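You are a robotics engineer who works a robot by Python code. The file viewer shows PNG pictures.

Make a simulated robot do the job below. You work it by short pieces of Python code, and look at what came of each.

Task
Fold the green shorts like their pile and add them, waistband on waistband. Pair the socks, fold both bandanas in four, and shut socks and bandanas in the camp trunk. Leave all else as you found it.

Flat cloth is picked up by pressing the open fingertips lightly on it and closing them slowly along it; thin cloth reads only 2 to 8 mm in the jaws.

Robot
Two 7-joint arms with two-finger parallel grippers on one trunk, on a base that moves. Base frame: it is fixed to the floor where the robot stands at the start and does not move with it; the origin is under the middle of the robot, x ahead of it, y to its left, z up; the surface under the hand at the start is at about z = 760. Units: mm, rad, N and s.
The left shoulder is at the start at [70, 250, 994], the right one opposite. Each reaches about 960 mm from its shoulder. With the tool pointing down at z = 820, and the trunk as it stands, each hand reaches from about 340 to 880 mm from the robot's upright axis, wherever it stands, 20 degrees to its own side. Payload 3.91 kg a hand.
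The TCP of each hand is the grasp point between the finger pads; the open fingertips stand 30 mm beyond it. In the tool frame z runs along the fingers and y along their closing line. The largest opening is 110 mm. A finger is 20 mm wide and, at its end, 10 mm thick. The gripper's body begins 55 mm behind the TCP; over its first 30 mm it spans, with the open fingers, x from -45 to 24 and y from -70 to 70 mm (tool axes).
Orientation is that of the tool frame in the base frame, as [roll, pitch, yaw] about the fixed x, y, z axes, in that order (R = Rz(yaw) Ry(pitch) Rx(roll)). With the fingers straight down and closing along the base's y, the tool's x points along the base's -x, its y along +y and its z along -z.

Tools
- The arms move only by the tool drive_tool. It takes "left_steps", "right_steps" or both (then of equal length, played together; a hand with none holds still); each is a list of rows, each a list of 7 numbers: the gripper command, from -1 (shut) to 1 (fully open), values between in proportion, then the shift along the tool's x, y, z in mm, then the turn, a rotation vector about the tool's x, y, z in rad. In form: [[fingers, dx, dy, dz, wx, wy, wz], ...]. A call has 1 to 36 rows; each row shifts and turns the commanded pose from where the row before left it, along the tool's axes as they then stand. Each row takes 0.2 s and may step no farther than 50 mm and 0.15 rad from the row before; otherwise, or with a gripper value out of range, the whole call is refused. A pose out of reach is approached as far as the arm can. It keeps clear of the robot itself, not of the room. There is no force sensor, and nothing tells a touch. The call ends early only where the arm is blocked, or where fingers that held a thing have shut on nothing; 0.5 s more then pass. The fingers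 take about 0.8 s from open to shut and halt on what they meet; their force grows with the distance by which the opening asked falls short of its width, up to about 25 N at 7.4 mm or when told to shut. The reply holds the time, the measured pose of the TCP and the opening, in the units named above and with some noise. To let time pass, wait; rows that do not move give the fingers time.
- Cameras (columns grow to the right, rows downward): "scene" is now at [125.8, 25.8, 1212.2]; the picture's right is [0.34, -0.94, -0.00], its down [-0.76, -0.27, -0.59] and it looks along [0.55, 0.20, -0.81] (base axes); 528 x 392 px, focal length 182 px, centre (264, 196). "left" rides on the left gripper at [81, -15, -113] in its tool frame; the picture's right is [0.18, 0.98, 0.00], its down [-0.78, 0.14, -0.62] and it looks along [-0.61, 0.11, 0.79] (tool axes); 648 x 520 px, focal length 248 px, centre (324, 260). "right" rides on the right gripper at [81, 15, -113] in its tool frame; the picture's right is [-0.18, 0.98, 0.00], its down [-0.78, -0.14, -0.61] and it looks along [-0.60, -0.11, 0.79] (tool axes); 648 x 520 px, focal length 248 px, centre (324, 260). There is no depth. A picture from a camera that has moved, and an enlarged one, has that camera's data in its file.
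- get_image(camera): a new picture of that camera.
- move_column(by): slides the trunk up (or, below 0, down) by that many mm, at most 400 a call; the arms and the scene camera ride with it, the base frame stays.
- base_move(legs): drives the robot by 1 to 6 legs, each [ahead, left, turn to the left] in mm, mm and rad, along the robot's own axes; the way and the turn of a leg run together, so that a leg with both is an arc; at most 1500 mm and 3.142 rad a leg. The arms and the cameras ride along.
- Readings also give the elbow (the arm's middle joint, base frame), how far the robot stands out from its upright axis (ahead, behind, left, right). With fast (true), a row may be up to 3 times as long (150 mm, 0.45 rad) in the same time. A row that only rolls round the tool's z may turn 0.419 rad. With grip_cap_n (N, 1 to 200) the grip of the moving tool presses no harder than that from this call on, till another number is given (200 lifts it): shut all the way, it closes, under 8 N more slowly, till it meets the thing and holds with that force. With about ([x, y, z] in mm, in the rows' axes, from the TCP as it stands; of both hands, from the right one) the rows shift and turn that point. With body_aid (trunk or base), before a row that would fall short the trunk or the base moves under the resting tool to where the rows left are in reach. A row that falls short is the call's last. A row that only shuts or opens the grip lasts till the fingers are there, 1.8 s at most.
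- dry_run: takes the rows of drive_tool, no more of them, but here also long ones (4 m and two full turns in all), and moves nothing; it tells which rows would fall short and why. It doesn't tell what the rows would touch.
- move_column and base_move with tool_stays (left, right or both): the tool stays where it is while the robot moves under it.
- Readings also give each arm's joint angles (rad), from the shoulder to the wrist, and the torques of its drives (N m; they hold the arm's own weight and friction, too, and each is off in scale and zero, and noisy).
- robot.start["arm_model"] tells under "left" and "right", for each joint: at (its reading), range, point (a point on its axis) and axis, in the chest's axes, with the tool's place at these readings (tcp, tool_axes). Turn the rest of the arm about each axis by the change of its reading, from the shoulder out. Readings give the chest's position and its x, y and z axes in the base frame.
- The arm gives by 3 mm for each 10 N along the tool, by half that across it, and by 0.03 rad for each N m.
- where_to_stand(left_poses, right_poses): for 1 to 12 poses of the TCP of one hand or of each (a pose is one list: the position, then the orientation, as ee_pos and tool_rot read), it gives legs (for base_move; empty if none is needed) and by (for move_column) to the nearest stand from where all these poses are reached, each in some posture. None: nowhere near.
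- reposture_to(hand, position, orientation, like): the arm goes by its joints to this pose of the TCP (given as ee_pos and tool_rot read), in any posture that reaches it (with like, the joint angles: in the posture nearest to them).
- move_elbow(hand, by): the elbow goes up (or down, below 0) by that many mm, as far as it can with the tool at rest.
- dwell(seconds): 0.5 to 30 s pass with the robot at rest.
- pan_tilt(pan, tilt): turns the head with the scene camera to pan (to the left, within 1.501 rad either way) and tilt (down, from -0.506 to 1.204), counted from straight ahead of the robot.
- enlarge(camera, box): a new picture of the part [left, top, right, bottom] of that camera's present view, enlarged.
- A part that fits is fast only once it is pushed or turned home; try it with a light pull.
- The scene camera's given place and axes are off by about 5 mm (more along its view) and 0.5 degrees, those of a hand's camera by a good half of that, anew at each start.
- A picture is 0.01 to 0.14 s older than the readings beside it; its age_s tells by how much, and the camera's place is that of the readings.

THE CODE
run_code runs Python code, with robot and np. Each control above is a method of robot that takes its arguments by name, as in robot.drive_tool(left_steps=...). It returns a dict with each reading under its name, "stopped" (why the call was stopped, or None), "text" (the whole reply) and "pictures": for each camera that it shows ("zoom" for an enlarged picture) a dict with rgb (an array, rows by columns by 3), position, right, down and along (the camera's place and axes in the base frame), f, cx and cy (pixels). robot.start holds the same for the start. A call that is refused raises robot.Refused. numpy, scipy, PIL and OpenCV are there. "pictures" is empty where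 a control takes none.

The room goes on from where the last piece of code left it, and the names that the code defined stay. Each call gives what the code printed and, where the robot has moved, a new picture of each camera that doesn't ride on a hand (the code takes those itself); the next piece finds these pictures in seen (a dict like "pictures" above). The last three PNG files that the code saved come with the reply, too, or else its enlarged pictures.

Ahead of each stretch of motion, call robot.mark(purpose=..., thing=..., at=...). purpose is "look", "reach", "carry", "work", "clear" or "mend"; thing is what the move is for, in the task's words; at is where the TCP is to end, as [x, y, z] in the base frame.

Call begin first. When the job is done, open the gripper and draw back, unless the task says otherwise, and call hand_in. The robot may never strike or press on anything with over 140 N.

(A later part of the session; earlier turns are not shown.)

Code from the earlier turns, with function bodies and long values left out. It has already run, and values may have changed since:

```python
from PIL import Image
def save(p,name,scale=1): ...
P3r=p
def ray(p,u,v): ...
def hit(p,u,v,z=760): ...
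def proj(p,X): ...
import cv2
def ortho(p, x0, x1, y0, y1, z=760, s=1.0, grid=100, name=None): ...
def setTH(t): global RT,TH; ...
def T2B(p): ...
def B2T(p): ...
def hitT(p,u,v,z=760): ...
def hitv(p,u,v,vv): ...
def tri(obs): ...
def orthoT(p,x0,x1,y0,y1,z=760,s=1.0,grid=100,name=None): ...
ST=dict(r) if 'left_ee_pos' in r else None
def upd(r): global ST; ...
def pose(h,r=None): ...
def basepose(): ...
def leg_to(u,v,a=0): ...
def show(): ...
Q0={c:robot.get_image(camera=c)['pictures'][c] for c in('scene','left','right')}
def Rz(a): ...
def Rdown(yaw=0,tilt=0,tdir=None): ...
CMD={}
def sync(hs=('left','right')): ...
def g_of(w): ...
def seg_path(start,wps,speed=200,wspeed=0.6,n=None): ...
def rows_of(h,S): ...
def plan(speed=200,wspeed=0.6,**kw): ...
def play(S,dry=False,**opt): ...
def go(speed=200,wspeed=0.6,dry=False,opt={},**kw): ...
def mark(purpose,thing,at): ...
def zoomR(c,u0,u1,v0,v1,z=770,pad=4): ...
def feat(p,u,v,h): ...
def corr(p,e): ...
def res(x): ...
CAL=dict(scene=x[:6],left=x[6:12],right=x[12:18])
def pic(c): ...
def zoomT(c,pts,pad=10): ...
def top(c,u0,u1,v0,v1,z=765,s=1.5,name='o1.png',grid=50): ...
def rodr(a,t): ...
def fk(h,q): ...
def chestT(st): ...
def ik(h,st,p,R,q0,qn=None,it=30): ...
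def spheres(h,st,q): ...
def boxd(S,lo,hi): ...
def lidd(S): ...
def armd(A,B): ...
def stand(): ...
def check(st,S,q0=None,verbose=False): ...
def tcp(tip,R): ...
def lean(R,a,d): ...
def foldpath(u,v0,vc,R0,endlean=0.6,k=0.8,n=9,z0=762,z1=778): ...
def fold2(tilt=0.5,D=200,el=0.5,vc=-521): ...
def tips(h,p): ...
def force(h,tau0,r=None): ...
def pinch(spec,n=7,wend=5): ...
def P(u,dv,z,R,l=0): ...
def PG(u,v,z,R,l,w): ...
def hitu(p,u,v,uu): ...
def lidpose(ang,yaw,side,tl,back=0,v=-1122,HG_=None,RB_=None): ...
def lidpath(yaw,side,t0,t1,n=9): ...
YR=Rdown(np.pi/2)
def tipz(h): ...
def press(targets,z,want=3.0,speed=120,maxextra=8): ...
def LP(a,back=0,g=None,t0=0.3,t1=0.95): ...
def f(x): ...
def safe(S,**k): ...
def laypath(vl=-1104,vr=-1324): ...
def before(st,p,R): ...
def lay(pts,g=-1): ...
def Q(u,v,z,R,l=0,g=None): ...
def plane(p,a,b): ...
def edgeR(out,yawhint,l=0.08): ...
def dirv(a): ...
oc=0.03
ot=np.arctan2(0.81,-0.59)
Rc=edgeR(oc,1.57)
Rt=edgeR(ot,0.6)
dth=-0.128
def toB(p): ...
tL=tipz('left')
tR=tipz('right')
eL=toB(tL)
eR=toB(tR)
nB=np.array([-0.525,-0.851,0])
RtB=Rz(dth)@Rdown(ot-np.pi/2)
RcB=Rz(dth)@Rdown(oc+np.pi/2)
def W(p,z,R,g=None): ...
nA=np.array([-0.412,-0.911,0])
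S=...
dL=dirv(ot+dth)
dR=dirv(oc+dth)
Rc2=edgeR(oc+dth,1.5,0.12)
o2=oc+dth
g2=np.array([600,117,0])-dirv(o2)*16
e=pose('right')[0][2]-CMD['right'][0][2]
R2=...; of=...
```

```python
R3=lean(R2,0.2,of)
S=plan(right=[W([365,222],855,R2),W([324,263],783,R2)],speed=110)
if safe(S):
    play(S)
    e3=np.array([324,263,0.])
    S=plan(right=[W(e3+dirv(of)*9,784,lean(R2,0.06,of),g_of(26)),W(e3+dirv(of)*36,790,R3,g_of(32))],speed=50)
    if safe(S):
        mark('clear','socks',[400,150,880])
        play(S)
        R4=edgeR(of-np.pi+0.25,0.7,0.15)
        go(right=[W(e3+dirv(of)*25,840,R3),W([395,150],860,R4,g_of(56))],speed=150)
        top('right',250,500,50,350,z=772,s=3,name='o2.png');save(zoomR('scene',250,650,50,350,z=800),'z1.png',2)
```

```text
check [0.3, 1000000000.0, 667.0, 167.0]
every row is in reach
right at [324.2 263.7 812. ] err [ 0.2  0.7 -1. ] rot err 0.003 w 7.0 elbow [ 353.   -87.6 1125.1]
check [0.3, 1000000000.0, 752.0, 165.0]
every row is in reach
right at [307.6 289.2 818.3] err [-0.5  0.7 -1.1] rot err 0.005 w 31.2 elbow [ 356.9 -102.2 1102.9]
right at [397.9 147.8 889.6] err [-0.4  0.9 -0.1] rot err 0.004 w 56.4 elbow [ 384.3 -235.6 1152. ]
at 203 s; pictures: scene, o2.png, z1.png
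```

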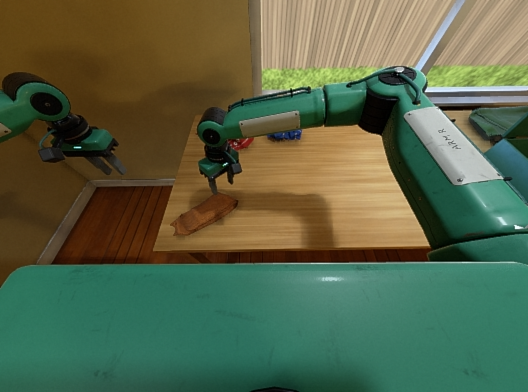

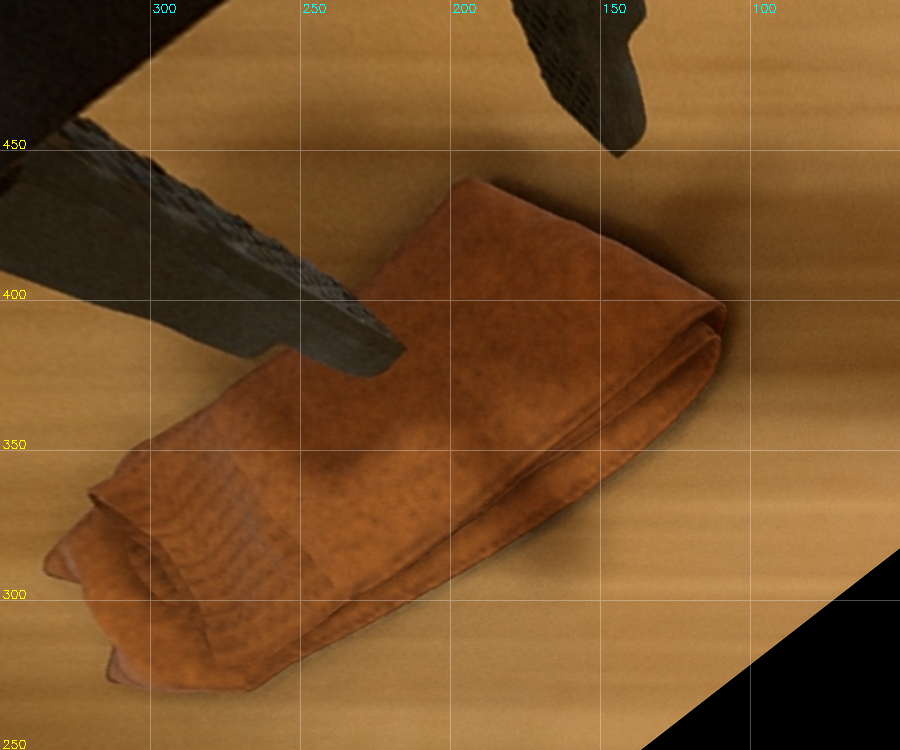

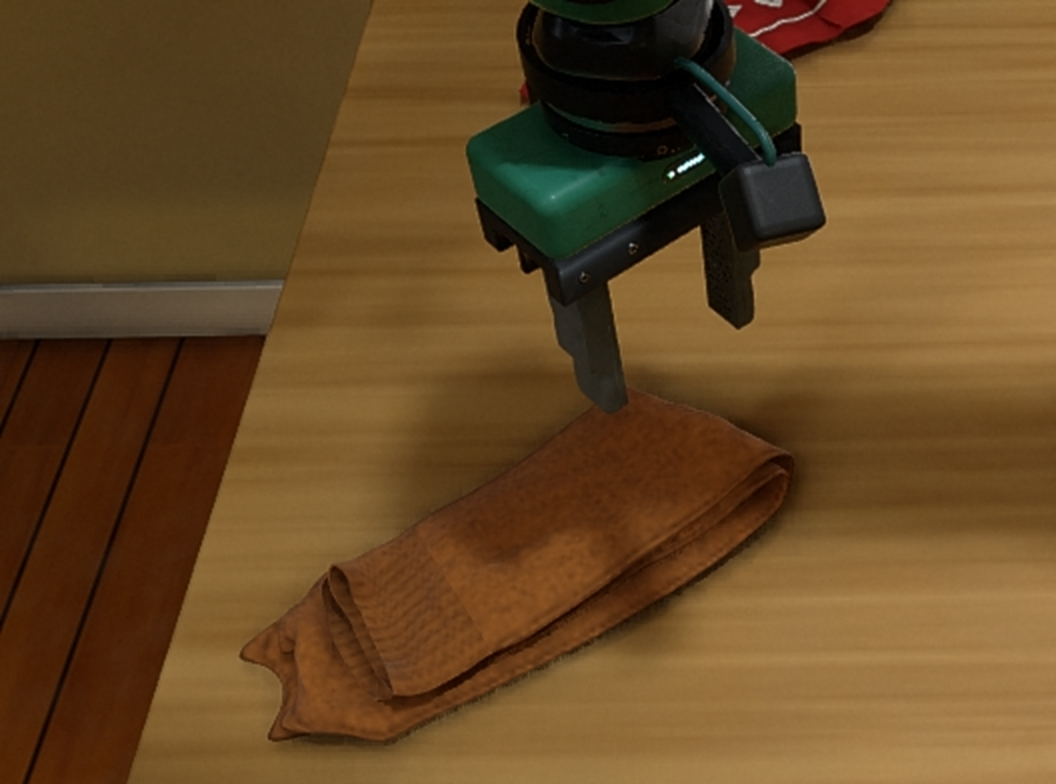

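```python
Zb_s=zoomR('scene',720,950,-220,60,z=790);save(Zb_s,'z1.png',2)
Zr_l=zoomR('left',620,930,30,370,z=790);save(Zr_l,'z2.png',2)
save(pic('right'),'right.png',1.5)
```

```text
at 203 s; pictures: z1.png, z2.png, right.png
```

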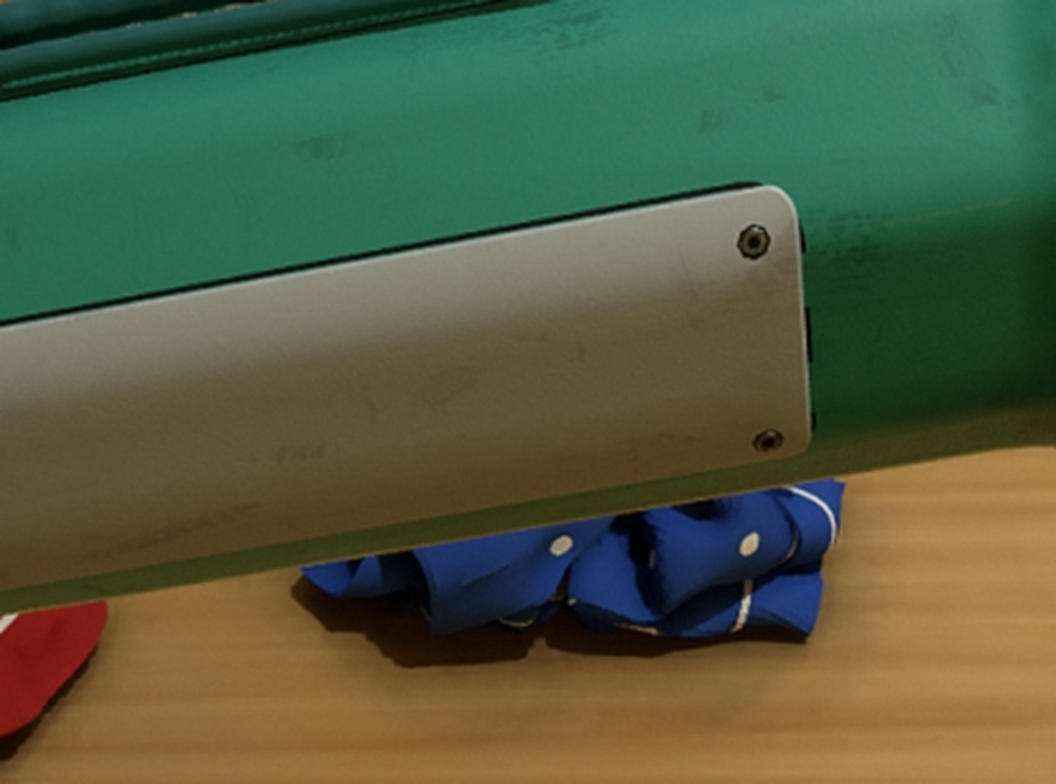

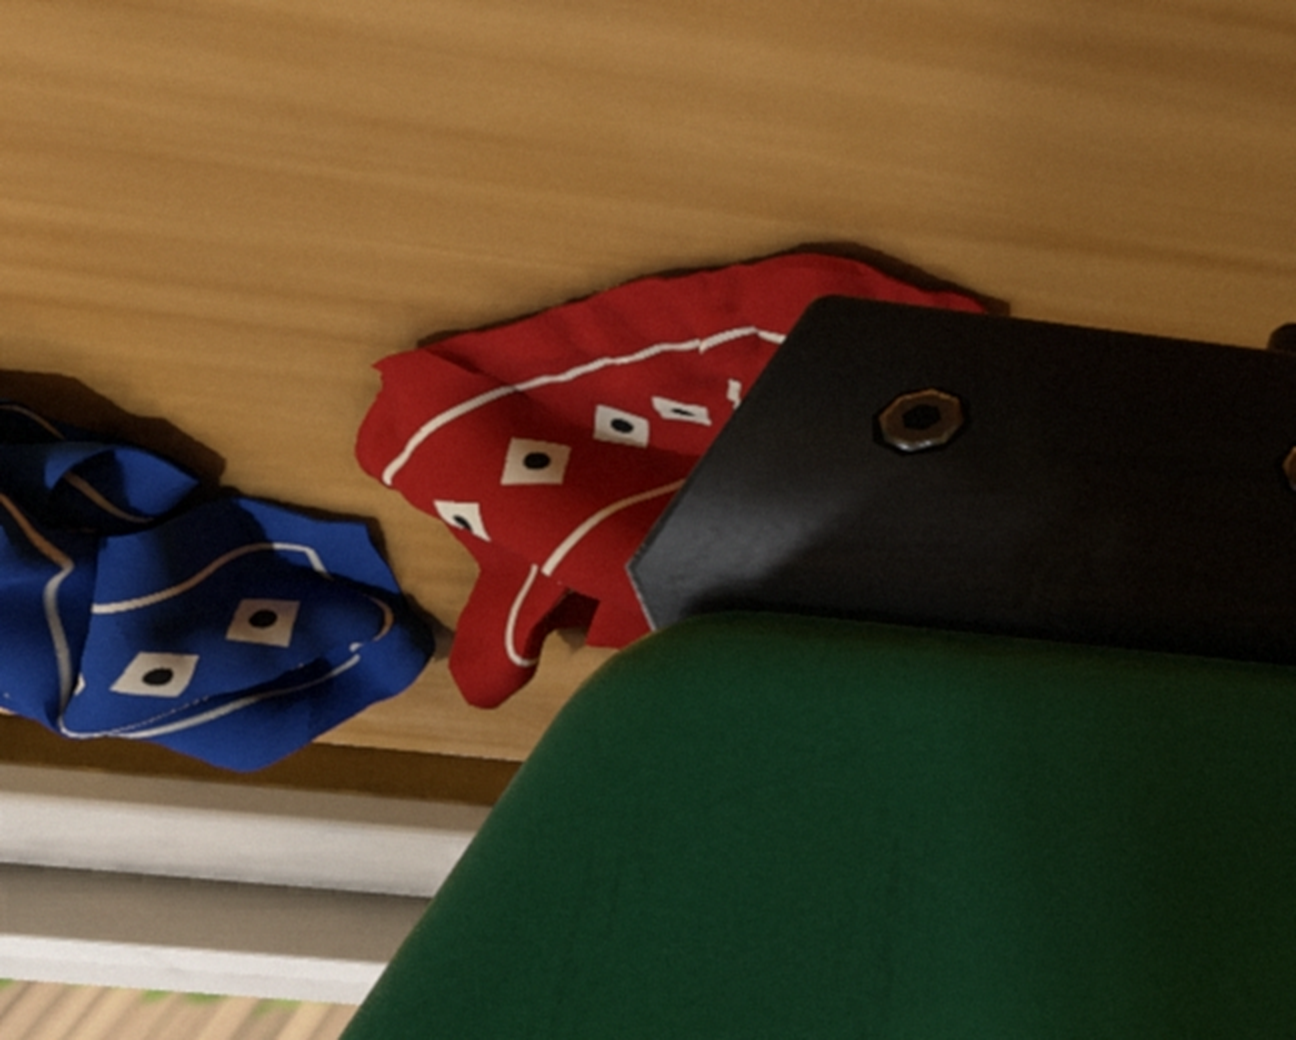

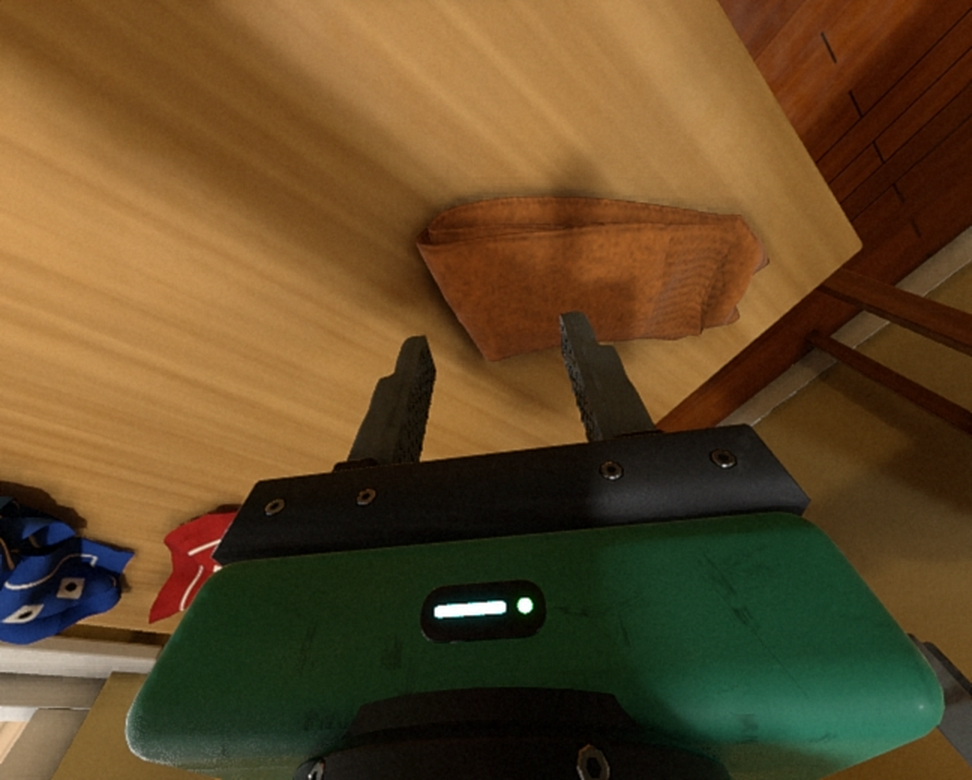

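```python
o4=of-np.pi+0.25
g4=np.array([420,150,0])-dirv(o4)*17
mark('reach','socks',g4+[0,0,795])
press({'right':(*g4[:2],R4)},{'right':762},speed=80)
e=pose('right')[0][2]-CMD['right'][0][2];print(tipz('right'))
if e>0.5:
    pinch({'right':(-dirv(o4),max(-2,e-3))},n=7,wend=14)
    t=tipz('right');mark('carry','socks',[380,190,1030])
    go(right=[W(t+dirv(of)*25,840,Rdown(o4+np.pi/2)),W(t+dirv(of)*70,930,Rdown(o4+np.pi/2)),W([400,150],1010,Rdown(1.2))],speed=150)
    save(pic('right'),'right.png',1.2);save(zoomT('scene',[(400,50,1060),(400,280,1060),(300,280,760),(300,50,760)]),'z1.png',2)
```

```text
right at [411.3 159.2 794.9] err [0.4 0.5 3.2] rot err 0.009 w 56.2 elbow [ 380.5 -211.5 1097. ]
[408.3 162.1 765.2]
right at [397.2 173.5 796. ] err [1.4 0.3 4.1] rot err 0.005 w 6.7 elbow [ 379.7 -199.7 1095.1]
right at [ 400.6  150.3 1039.8] err [ 0.6  0.3 -0.2] rot err 0.008 w 6.5 elbow [ 372.8 -220.7 1232.9]
at 211 s; pictures: scene, right.png, z1.png
```

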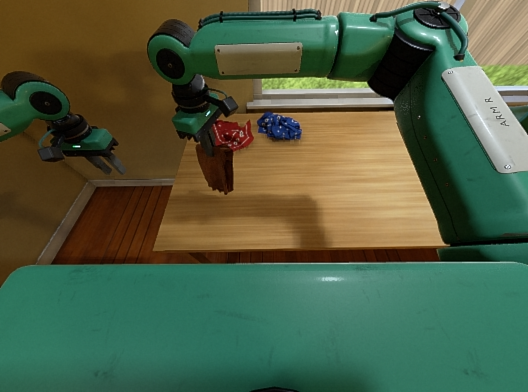

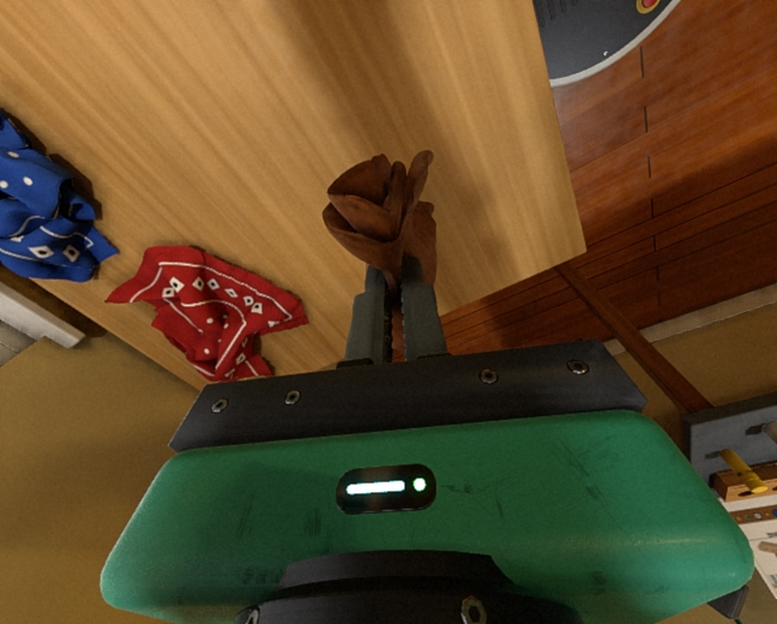

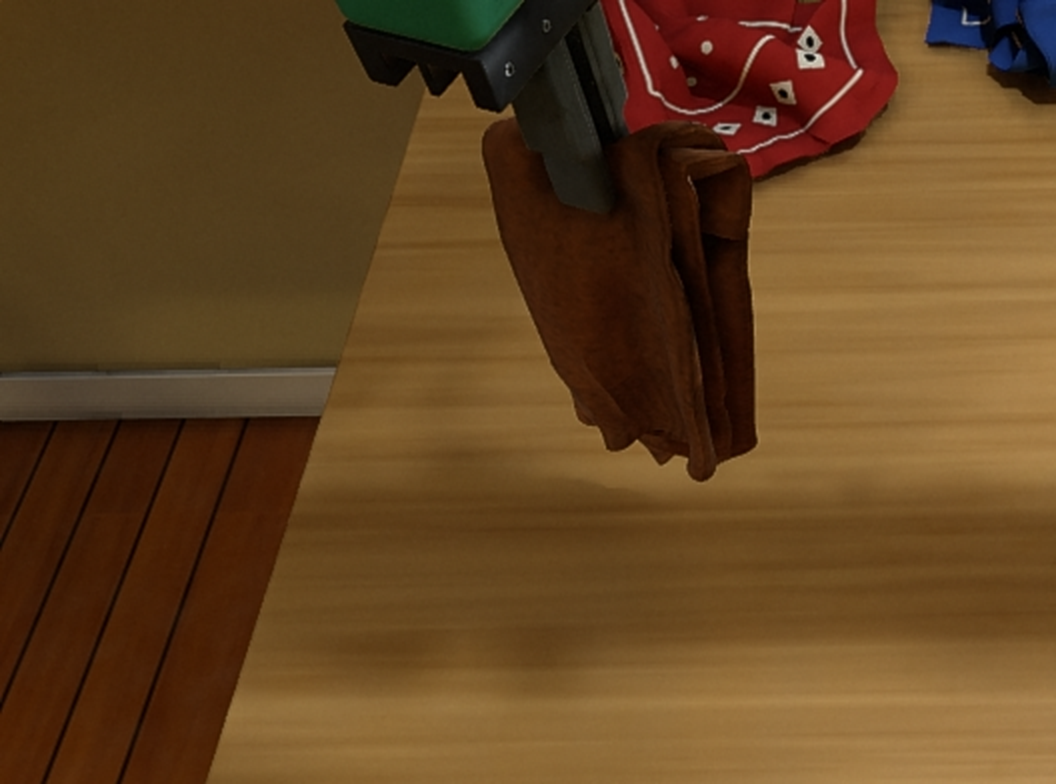

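```python
pr=pic('right');Zc=zoomT('scene',[(400,50,1060),(400,280,1060),(300,280,760),(300,50,760)])
print(tri([(Zc,703/2,482/2),(pr,427/1.2,152/1.2)]),tri([(Zc,757/2,445/2),(pr,382/1.2,155/1.2)]),tipz('right'))
mark('carry','socks',[335,-968,1140])
upd(robot.base_move(legs=[leg_to(30,-200,0)]));sync();show()
S=plan(right=[W([500,-450],1080,YR),W([400,-800],1120,YR),W([335,-968],1110,YR)],speed=220)
if safe(S):
    play(S)
    save(pic('right'),'right.png',1.2)
    Zb=top('scene',600,1000,-250,380,z=780,s=2)
```

```text
(array([359.8, 129. , 871.8]), [array([ 0., -0.]), array([0., 0.])]) (array([396.4, 112.8, 847.3]), [array([-1.8,  0.1]), array([-0.9, -1.4])]) [ 400.7  150.1 1009.8]
left [503.4 239.9 979.1] z [-0.0, -0.0, -1.0] y [-0.02, 1.0, -0.0] w 31.7 elbow [ 188.6  437.6 1168.9] q [1.962, 1.382, -1.916, 2.021, 1.651, -1.574, 0.641]
right [ 509.3  -50.1 1039.4] z [0.0, -0.01, -1.0] y [-0.94, 0.35, -0.01] w 6.5 elbow [ 489.5 -422.4 1233. ] q [1.806, -0.023, -1.583, 1.56, 1.799, -1.56, 0.365]
base [28.784, -198.662, 0.002] chest z 1139.9 t 213.6 stopped None
check [40.0, 1000000000.0, 151.0, 248.0]
right hand would fall short: row 17, 18, 19, 20, 21, 22, 23 (row 17: joint 1, 6 at its end (1 is at the shoulder); short by 31.0 mm and 0.0 rad; another posture of the arm reaches the last pose; with body_aid the robot looks for a place from which the rows are in reach)
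at 214 s; pictures: scene, 314_zoom.png
```

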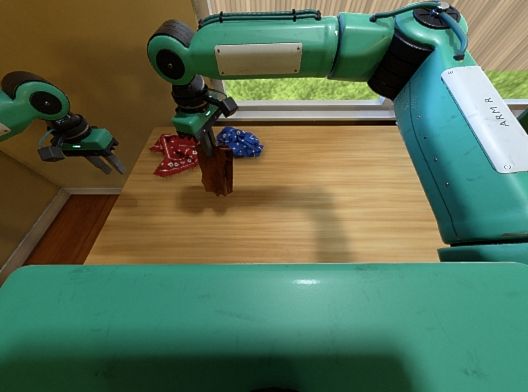

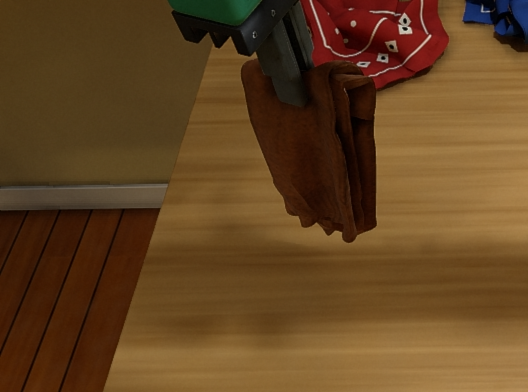

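```python
def YRl(a): return lean(YR,a,-np.pi/2)
for a in(0.3,0.45):
    S=plan(right=[W([500,-450],1070,YRl(0.05)),W([410,-780],1115,YRl(a*.8)),W([335,-968],1108,YRl(a))],speed=220)
    if safe(S):
        play(S)
        save(pic('right'),'right.png',1.2)
        Zb=top('scene',600,1000,-250,380,z=780,s=2)
        break
```

```text
check [52.1, 1000000000.0, 159.0, 248.0]
right hand would fall short: row 17, 18, 19, 20, 21, 22, 23 (row 17: joint 1, 6 at its end (1 is at the shoulder); short by 31.0 mm and 0.017 rad; another posture of the arm reaches the last pose; with body_aid the robot looks for a place from which the rows are in reach)
check [61.1, 1000000000.0, 164.0, 247.0]
right hand would fall short: row 17, 18, 19, 20, 21, 22, 23 (row 17: joint 1, 3, 6 at its end (1 is at the shoulder); short by 30.0 mm and 0.035 rad; another posture of the arm reaches the last pose; with body_aid the robot looks for a place from which the rows are in reach)
at 216 s; pictures: scene
```

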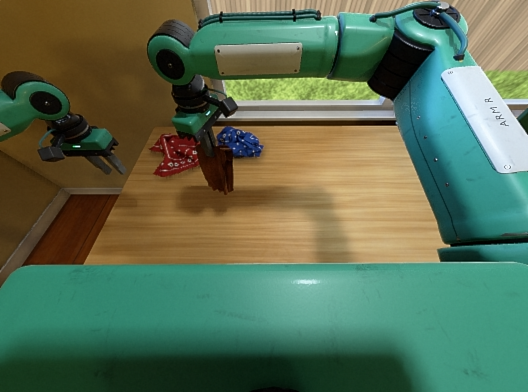

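```python
st=(*basepose(),ST['chest position'][2]+110)
p,R=CMD['right']
path=seg_path((p+[0,0,110],R,-1),[W([500,-450],1120,YR),W([410,-780],1120,YR),W([335,-968],1105,YR),W([325,-968],970,YR),W([400,-968],870,YR),W([480,-968],780,YR)],220)
c=check(st,{'right':path},{'right':ST['right_joint angles']});print(c)
if c[0]<3:
    mark('carry','socks',[335,-968,1135])
    upd(robot.move_column(by=110));sync()
    S=plan(right=[W([500,-450],1120,YR),W([410,-780],1120,YR),W([335,-968],1105,YR)],speed=220)
    if safe(S):
        play(S)
        save(pic('right'),'right.png',1.2)
        Zb=top('scene',600,1000,-250,380,z=780,s=2)
```

```text
(np.float64(0.5), 1000000000, 1, 248)
check [0.5, 1000000000.0, 158.0, 248.0]
every row is in reach
right at [ 334.3 -969.1 1135.3] err [-0.7 -1.1  0.3] rot err 0.004 w 6.5 elbow [  -0.4 -839.  1226. ]
at 225 s; pictures: scene, right.png, o1.png
```

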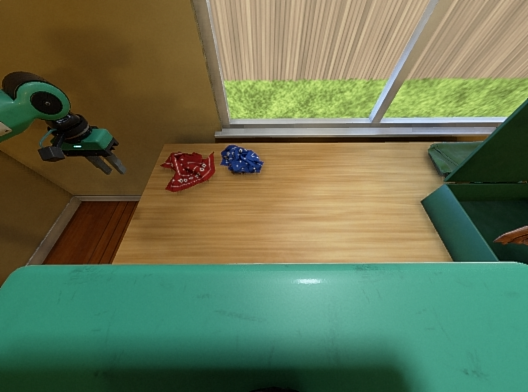

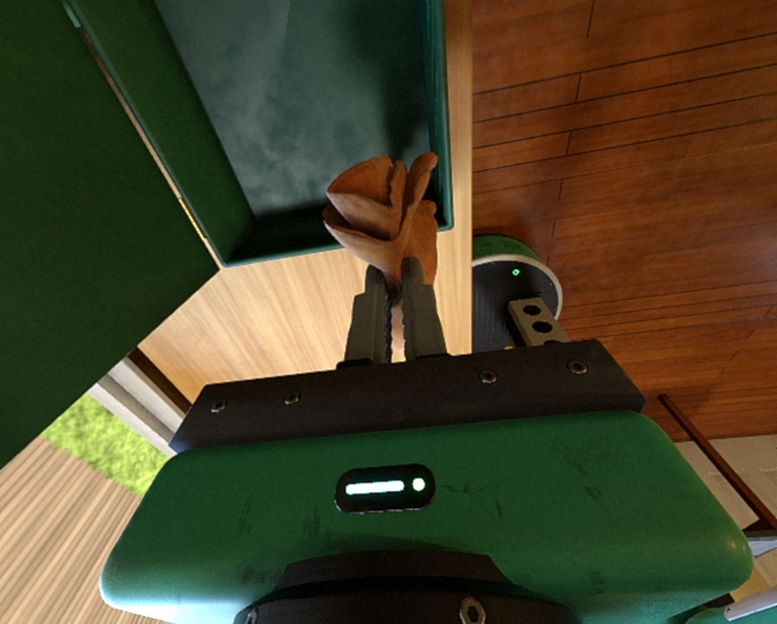

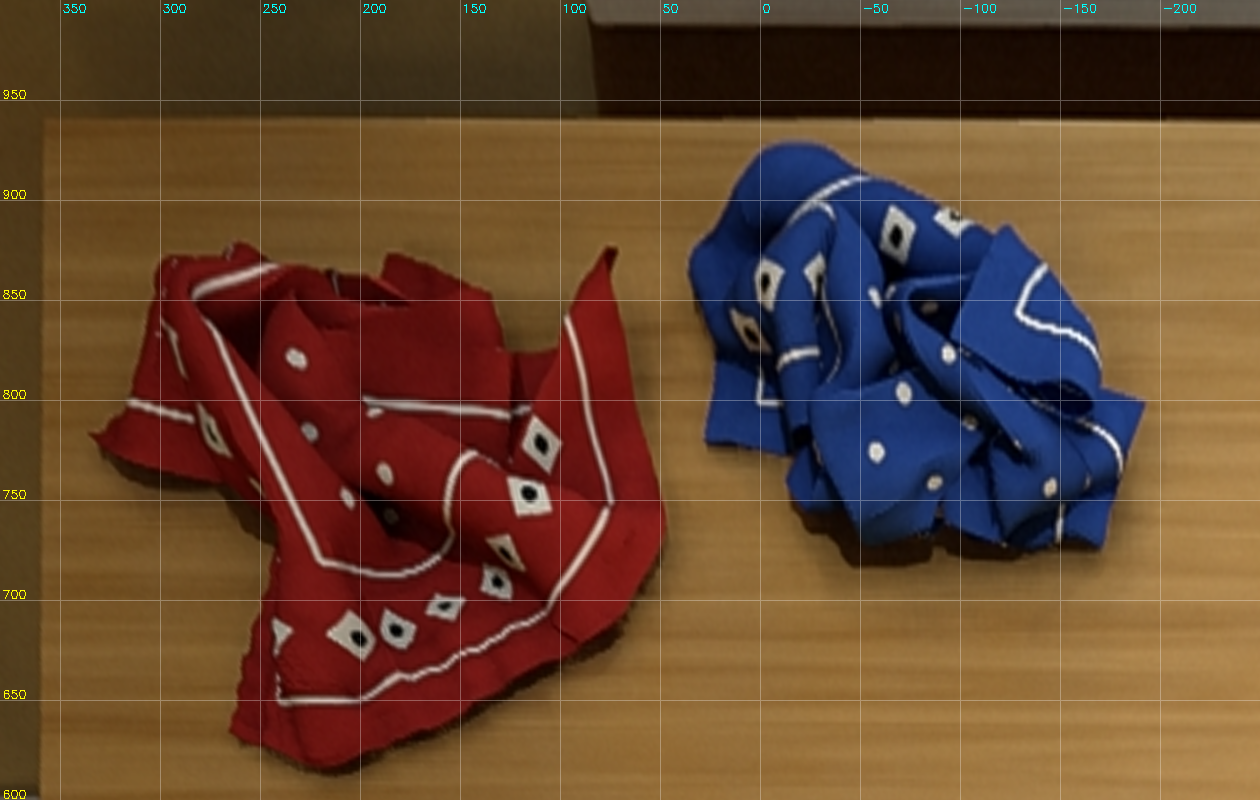

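```python
mark('carry','socks',[480,-970,815])
S=plan(right=[W([325,-970],985,YR),W([350,-970],940,YR),W([425,-970],855,YR),W([478,-970],790,YR)],speed=130)
if safe(S):
    play(S)
    save(pic('right'),'right.png',1.2)
```

```text
check [0.0, 1000000000.0, 5.0, 405.0]
every row is in reach
right at [ 477.1 -970.1  821. ] err [-0.9 -0.1  1. ] rot err 0.003 w 6.5 elbow [ 198.5 -839.1 1223. ]
at 229 s; pictures: scene, right.png
```

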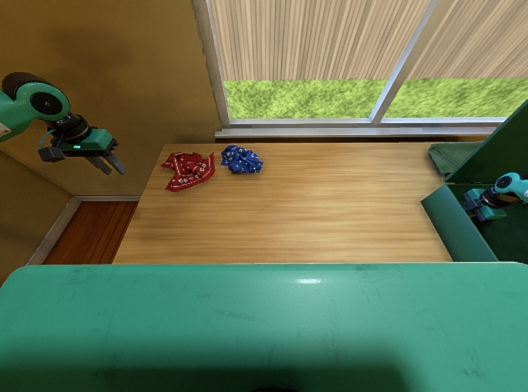

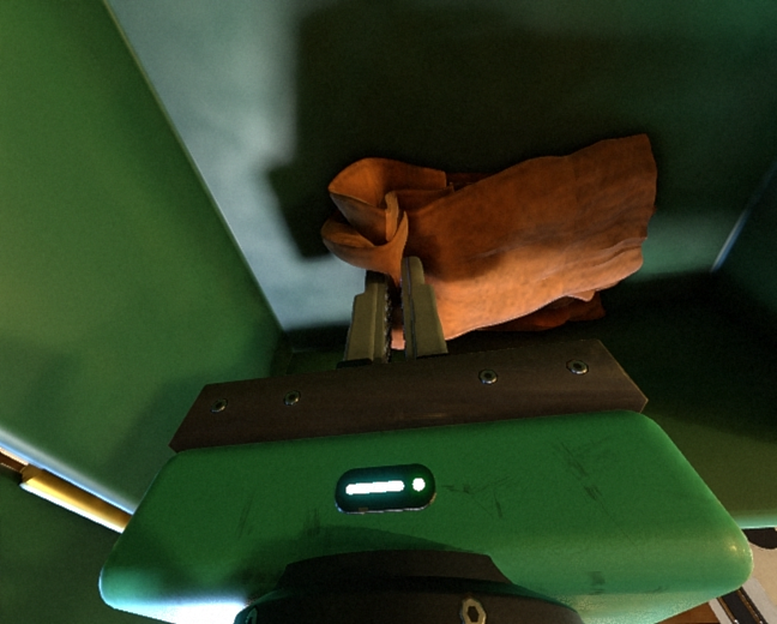

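```python
mark('clear','socks',[420,-940,1030])
go(right=[W([486,-970],790,lean(YR,0.08,0),g_of(28)),W([506,-970],796,lean(YR,0.25,0),g_of(34))],speed=45)
go(right=[W([495,-970],850,lean(YR,0.2,0)),W([430,-950],980,lean(YR,0.05,0))],speed=170)
top('right',260,590,-1150,-880,z=778,s=3,name='o1.png');save(pic('right'),'right.png',1.2)
Zb_s=zoomR('scene',720,950,-220,60,z=790);save(Zb_s,'z1.png',2)
```

```text
right at [ 497.8 -970.6  825.9] err [-0.8 -0.6  0.8] rot err 0.003 w 34.6 elbow [ 172.8 -845.4 1225.1]
right at [ 427.5 -950.5 1011.5] err [-1.  -0.5  1.5] rot err 0.005 w 34.6 elbow [  60.4 -850.4 1240.8]
at 232 s; pictures: scene, o1.png, right.png, z1.png
```

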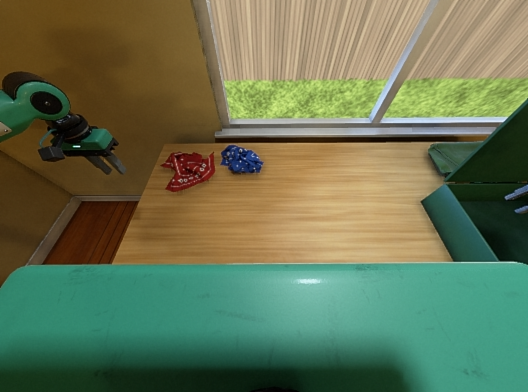

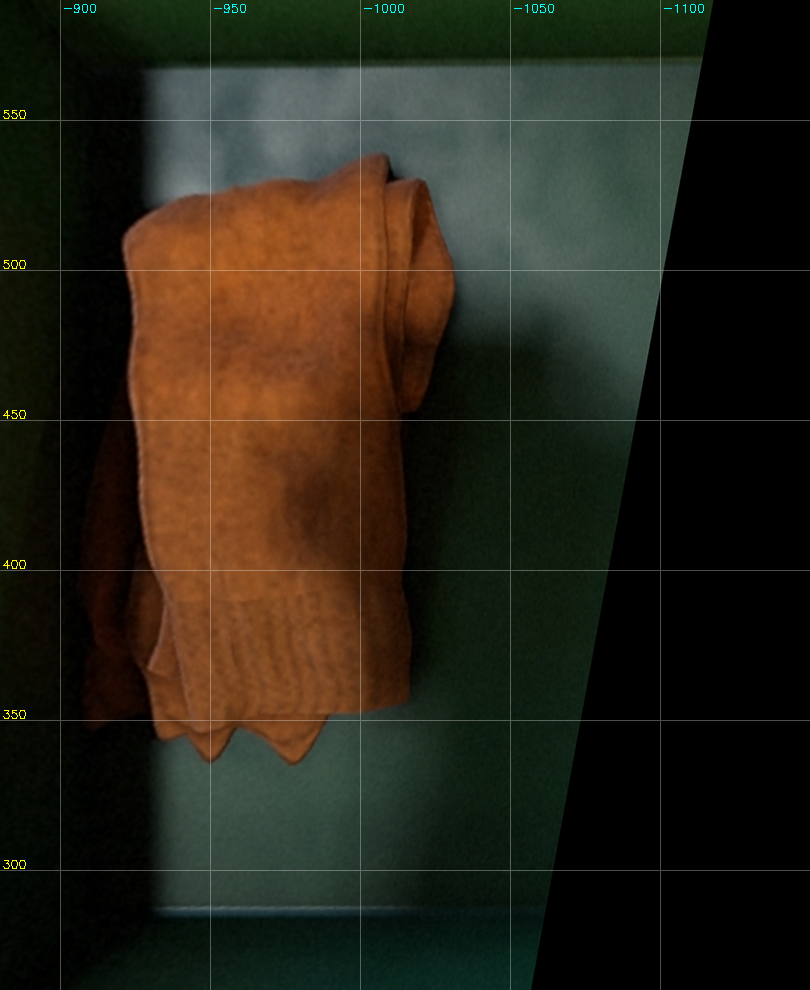

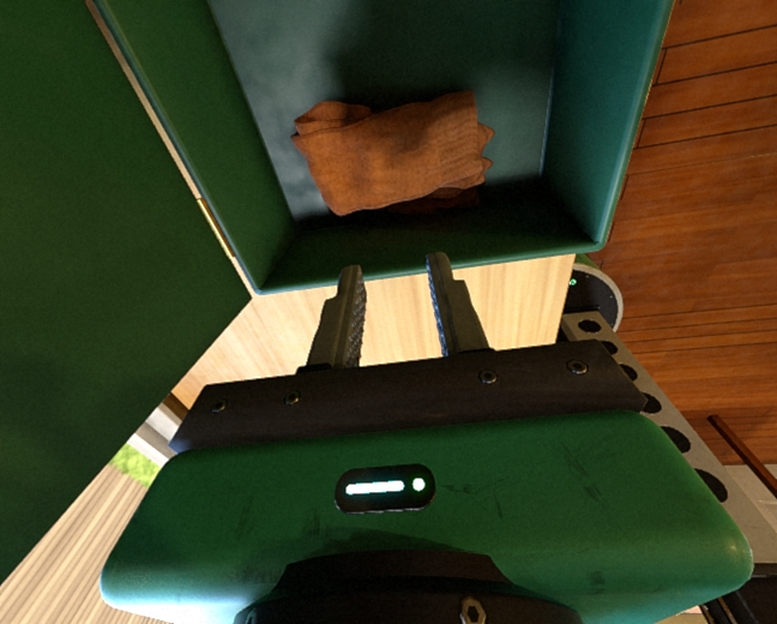

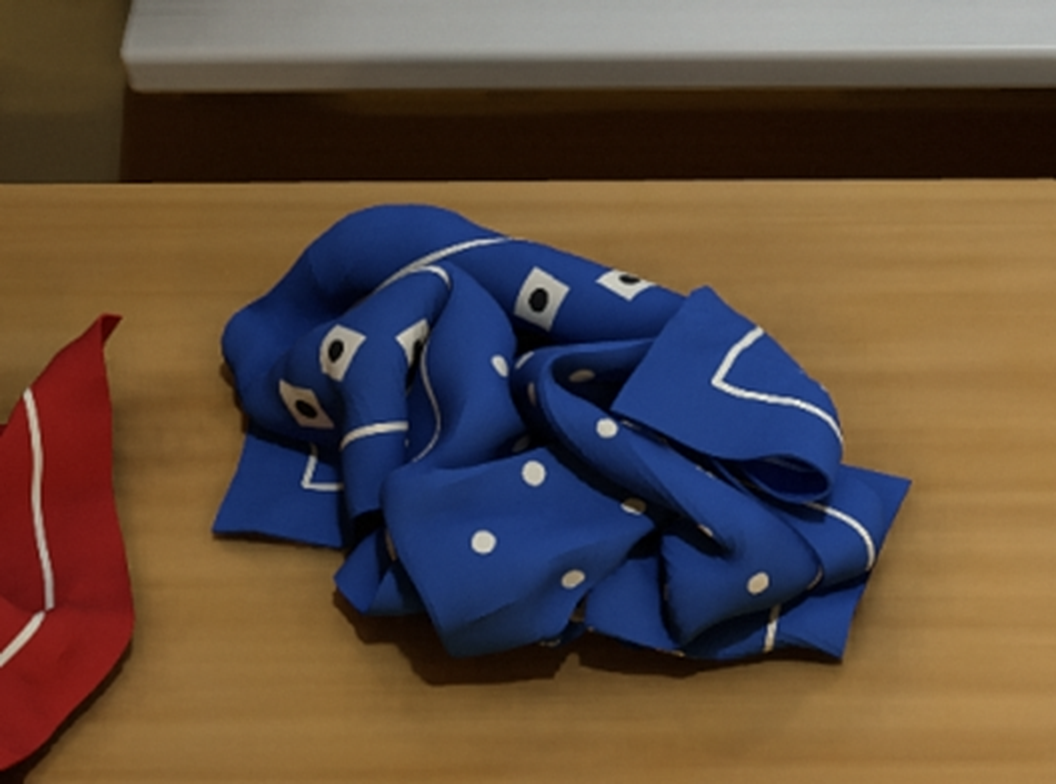

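```python
def cropT(p,c,half,out=520):
    uv=proj(p,T2B(c));k=out/(2*half)
    M=np.array([[k,0,(half-uv[0])*k+0.5*k-0.5],[0,k,(half-uv[1])*k+0.5*k-0.5]])
    q=dict(p);q['rgb']=cv2.warpAffine(np.ascontiguousarray(p['rgb']),M,(out,out),flags=cv2.INTER_CUBIC);q['f']=p['f']*k;q['cx']=(p['cx']-uv[0]+half)*k;q['cy']=(p['cy']-uv[1]+half)*k
    return q
V=[cropT(corr(Q0['left'],CAL['left']),[830,-80,780],55),cropT(corr(Q0['right'],CAL['right']),[830,-80,780],55),cropT(corr(P3r,CAL['right']),[830,-80,780],60)]
Image.fromarray(np.hstack([v['rgb'] for v in V])).save('v.png')
Zl=zoomR('left',720,950,-220,60,z=790);save(Zl,'z1.png',1.5)
Zs_=zoomR('right',320,560,-1040,-890,z=775);im=(255*(Zs_['rgb']/255.)**0.45).astype(np.uint8);Image.fromarray(im).resize((972,780)).save('z2.png')
```

```text
at 232 s; pictures: v.png, z1.png, z2.png
```

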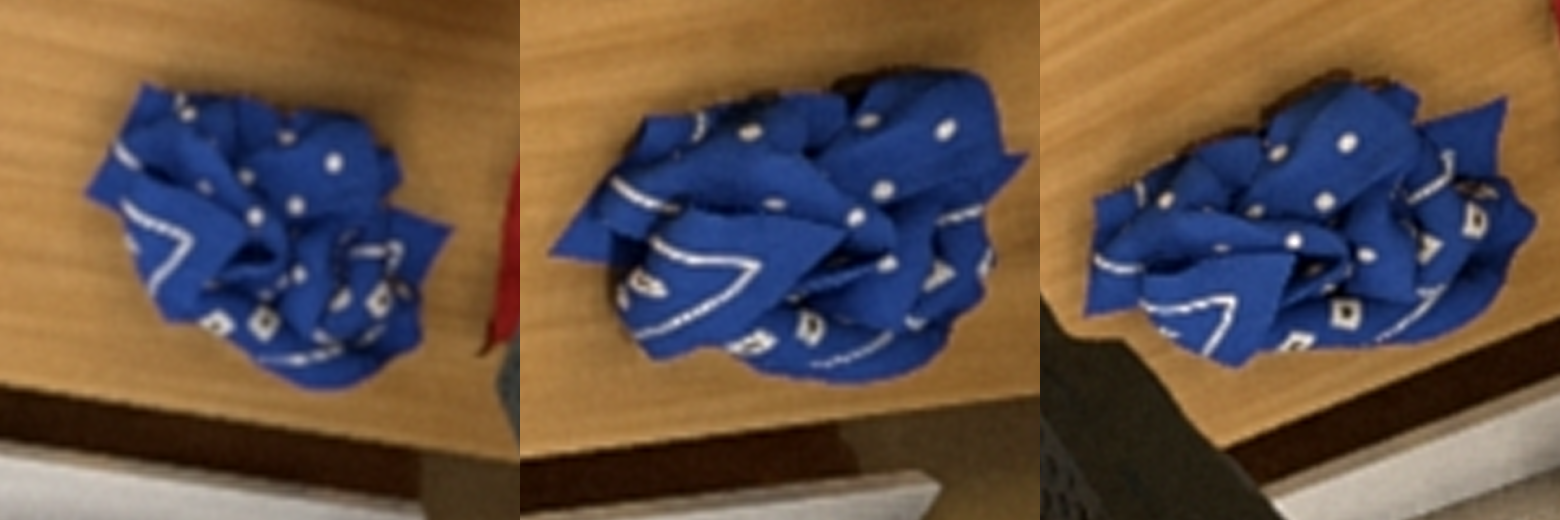

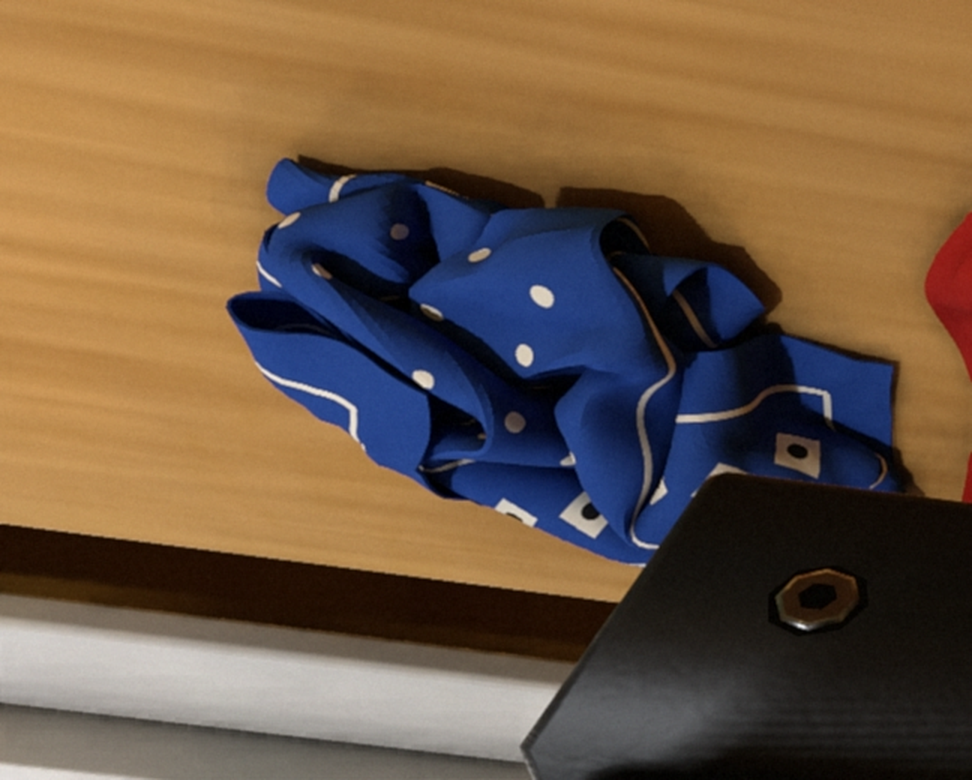

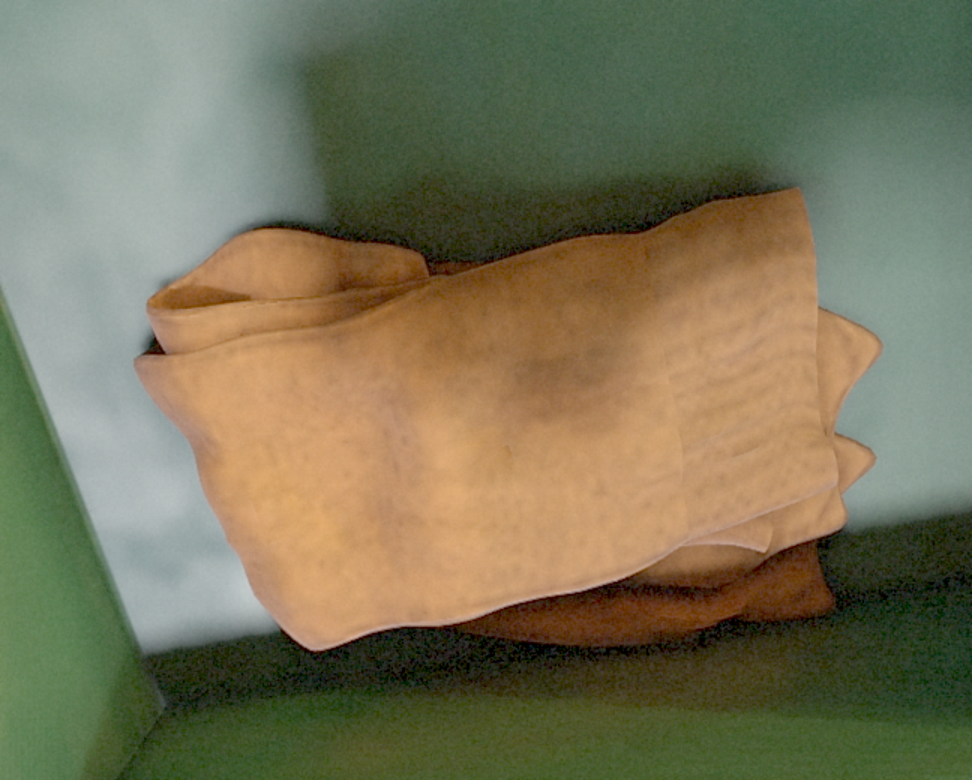

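```python
def tr(n,*o):
    X,e=tri(o);print(n,X,np.abs(e).max());return X
c2=tr('c2',(Zb_s,306,205.5),(V[0],246,237),(V[1],323,235),(V[2],253,254),(Zl,430/1.5,400/1.5))
l2=tr('L2',(Zb_s,357,190.5),(V[0],189,240),(V[1],238,265),(V[2],192,301),(Zl,354/1.5,408/1.5))
f2=tr('far',(Zb_s,353,143),(V[0],167,321),(V[1],133,360),(V[2],195,367))
c1=tr('c1',(Zb_s,106.5,267),(V[0],454,228),(V[1],508,155),(V[2],467,97),(Zl,893/1.5,363/1.5))
l1=tr('L1',(Zb_s,153,243),(Zl,828/1.5,392/1.5),(V[0],400,247))
tr('dot under c2',(Zb_s,303,214),(V[0],255,216),(V[1],336,217),(V[2],254,242),(Zl,424/1.5,380/1.5))
tr('dot low',(Zb_s,291,187),(V[1],367,264),(Zl,515/1.5,422/1.5))
tr('near edge loop',(Zb_s,415,247),(Zl,228/1.5,303/1.5))
tr('c1 edge front',(Zb_s,170,273),(Zl,780/1.5,335/1.5))
```

```text
c2 [ 792.9 -100.   821.2] 7.6
L2 [ 805.5 -130.8  818.3] 5.7
far [ 883.8 -125.3  782.3] 3.5
c1 [796.5  35.5 762.8] 6.0
L1 [818.    7.8 759. ] 2.1
dot under c2 [782.4 -99.  822.6] 5.8
dot low [806.5 -81.2 821.5] 22.3
near edge loop [ 774.4 -167.9  804.3] 4.9
c1 edge front [793.1  -7.1 758.6] 0.9
at 232 s; pictures: none, as the robot has not moved
```

```python
Re=edgeR(np.pi,-1.57,0.03)
def SideR(l,yaw=np.pi/2): return lean(Rdown(yaw),l,yaw)
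mark('reach','blue bandana',[806,20,880])
S=plan(left=[W([800,25],860,Re,g_of(38))],right=[W([430,-750],1010,YR,g_of(50)),W([560,-380],960,SideR(0.7),g_of(60))],speed=240,wspeed=0.7)
if safe(S):
    play(S)
    save(pic('left'),'left.png',1.5)
    top('left',740,900,-60,110,z=762,s=5,name='o1.png',grid=20)
```

```text
check [0.5, 376.0, 91.0, 288.0]
every row is in reach
left at [799.7  25.1 891.2] err [0.6 0.1 1.2] rot err 0.005 w 37.7 elbow [ 475.1  181.2 1204. ]
right at [ 559.7 -400.7  983.7] err [-0.3 -1.3  0.8] rot err 0.004 w 58.6 elbow [ 315.1 -789.5 1225. ]
at 236 s; pictures: scene, left.png, o1.png
```

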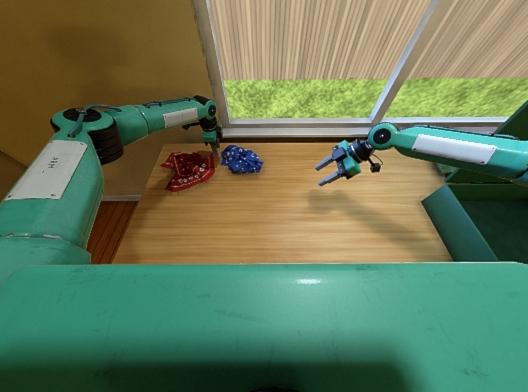

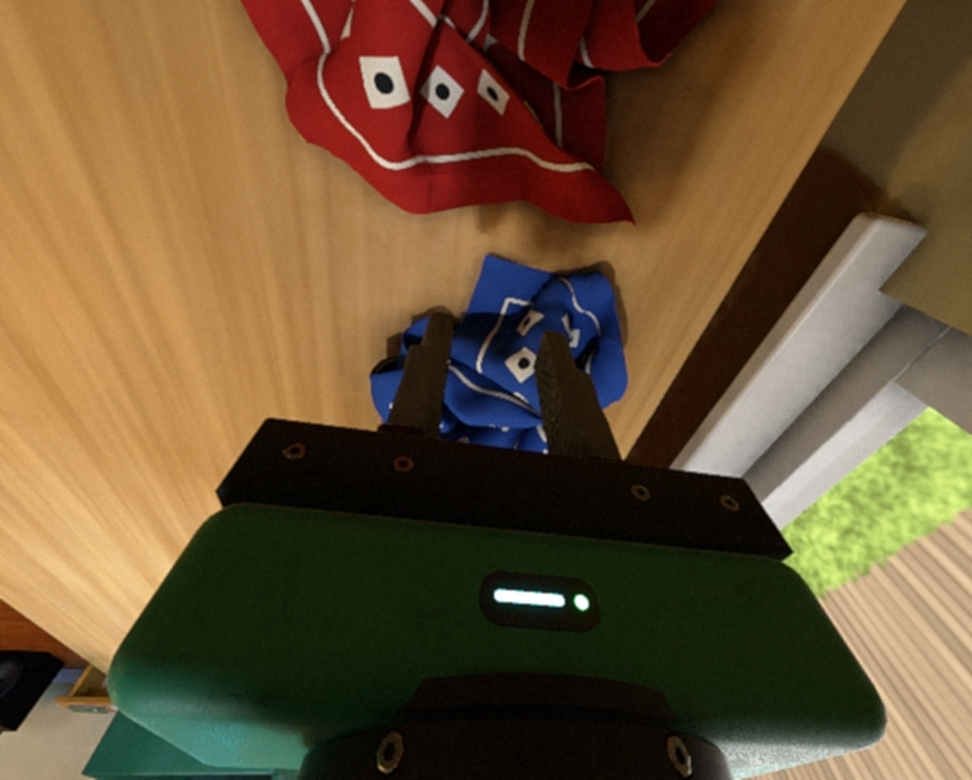

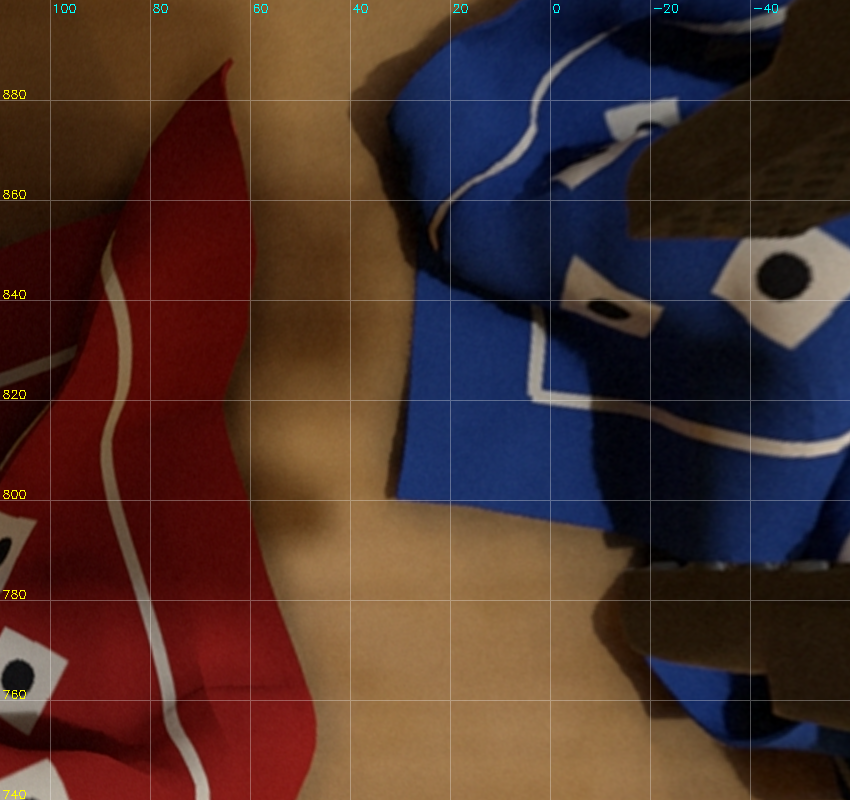

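```python
mark('reach','blue bandana',[810,19,790])
S=plan(left=[W([809,19],790,Re,g_of(34)),W([810,19],768,Re),W([810,19],759,Re)],speed=80)
if safe(S):
    play(S)
    e=pose('left')[0][2]-CMD['left'][0][2];print(tipz('left'))
    if e>0.8:
        pinch({'left':((1,0,0),max(-2,e-3))},n=5,wend=2)
    save(pic('left'),'left.png',1.5)
```

```text
check [0.1, 1000000000.0, 878.0, 277.0]
every row is in reach
left at [810.4  18.5 793.5] err [ 1.3 -0.5  4.5] rot err 0.007 w 34.6 elbow [ 475.7  121.4 1131.9]
[811.5  18.5 763.5]
left at [827.7  18.6 793.8] err [ 2.6 -0.4  3.3] rot err 0.004 w 7.2 elbow [ 477.6   78.9 1121.8]
at 240 s; pictures: scene, left.png
```

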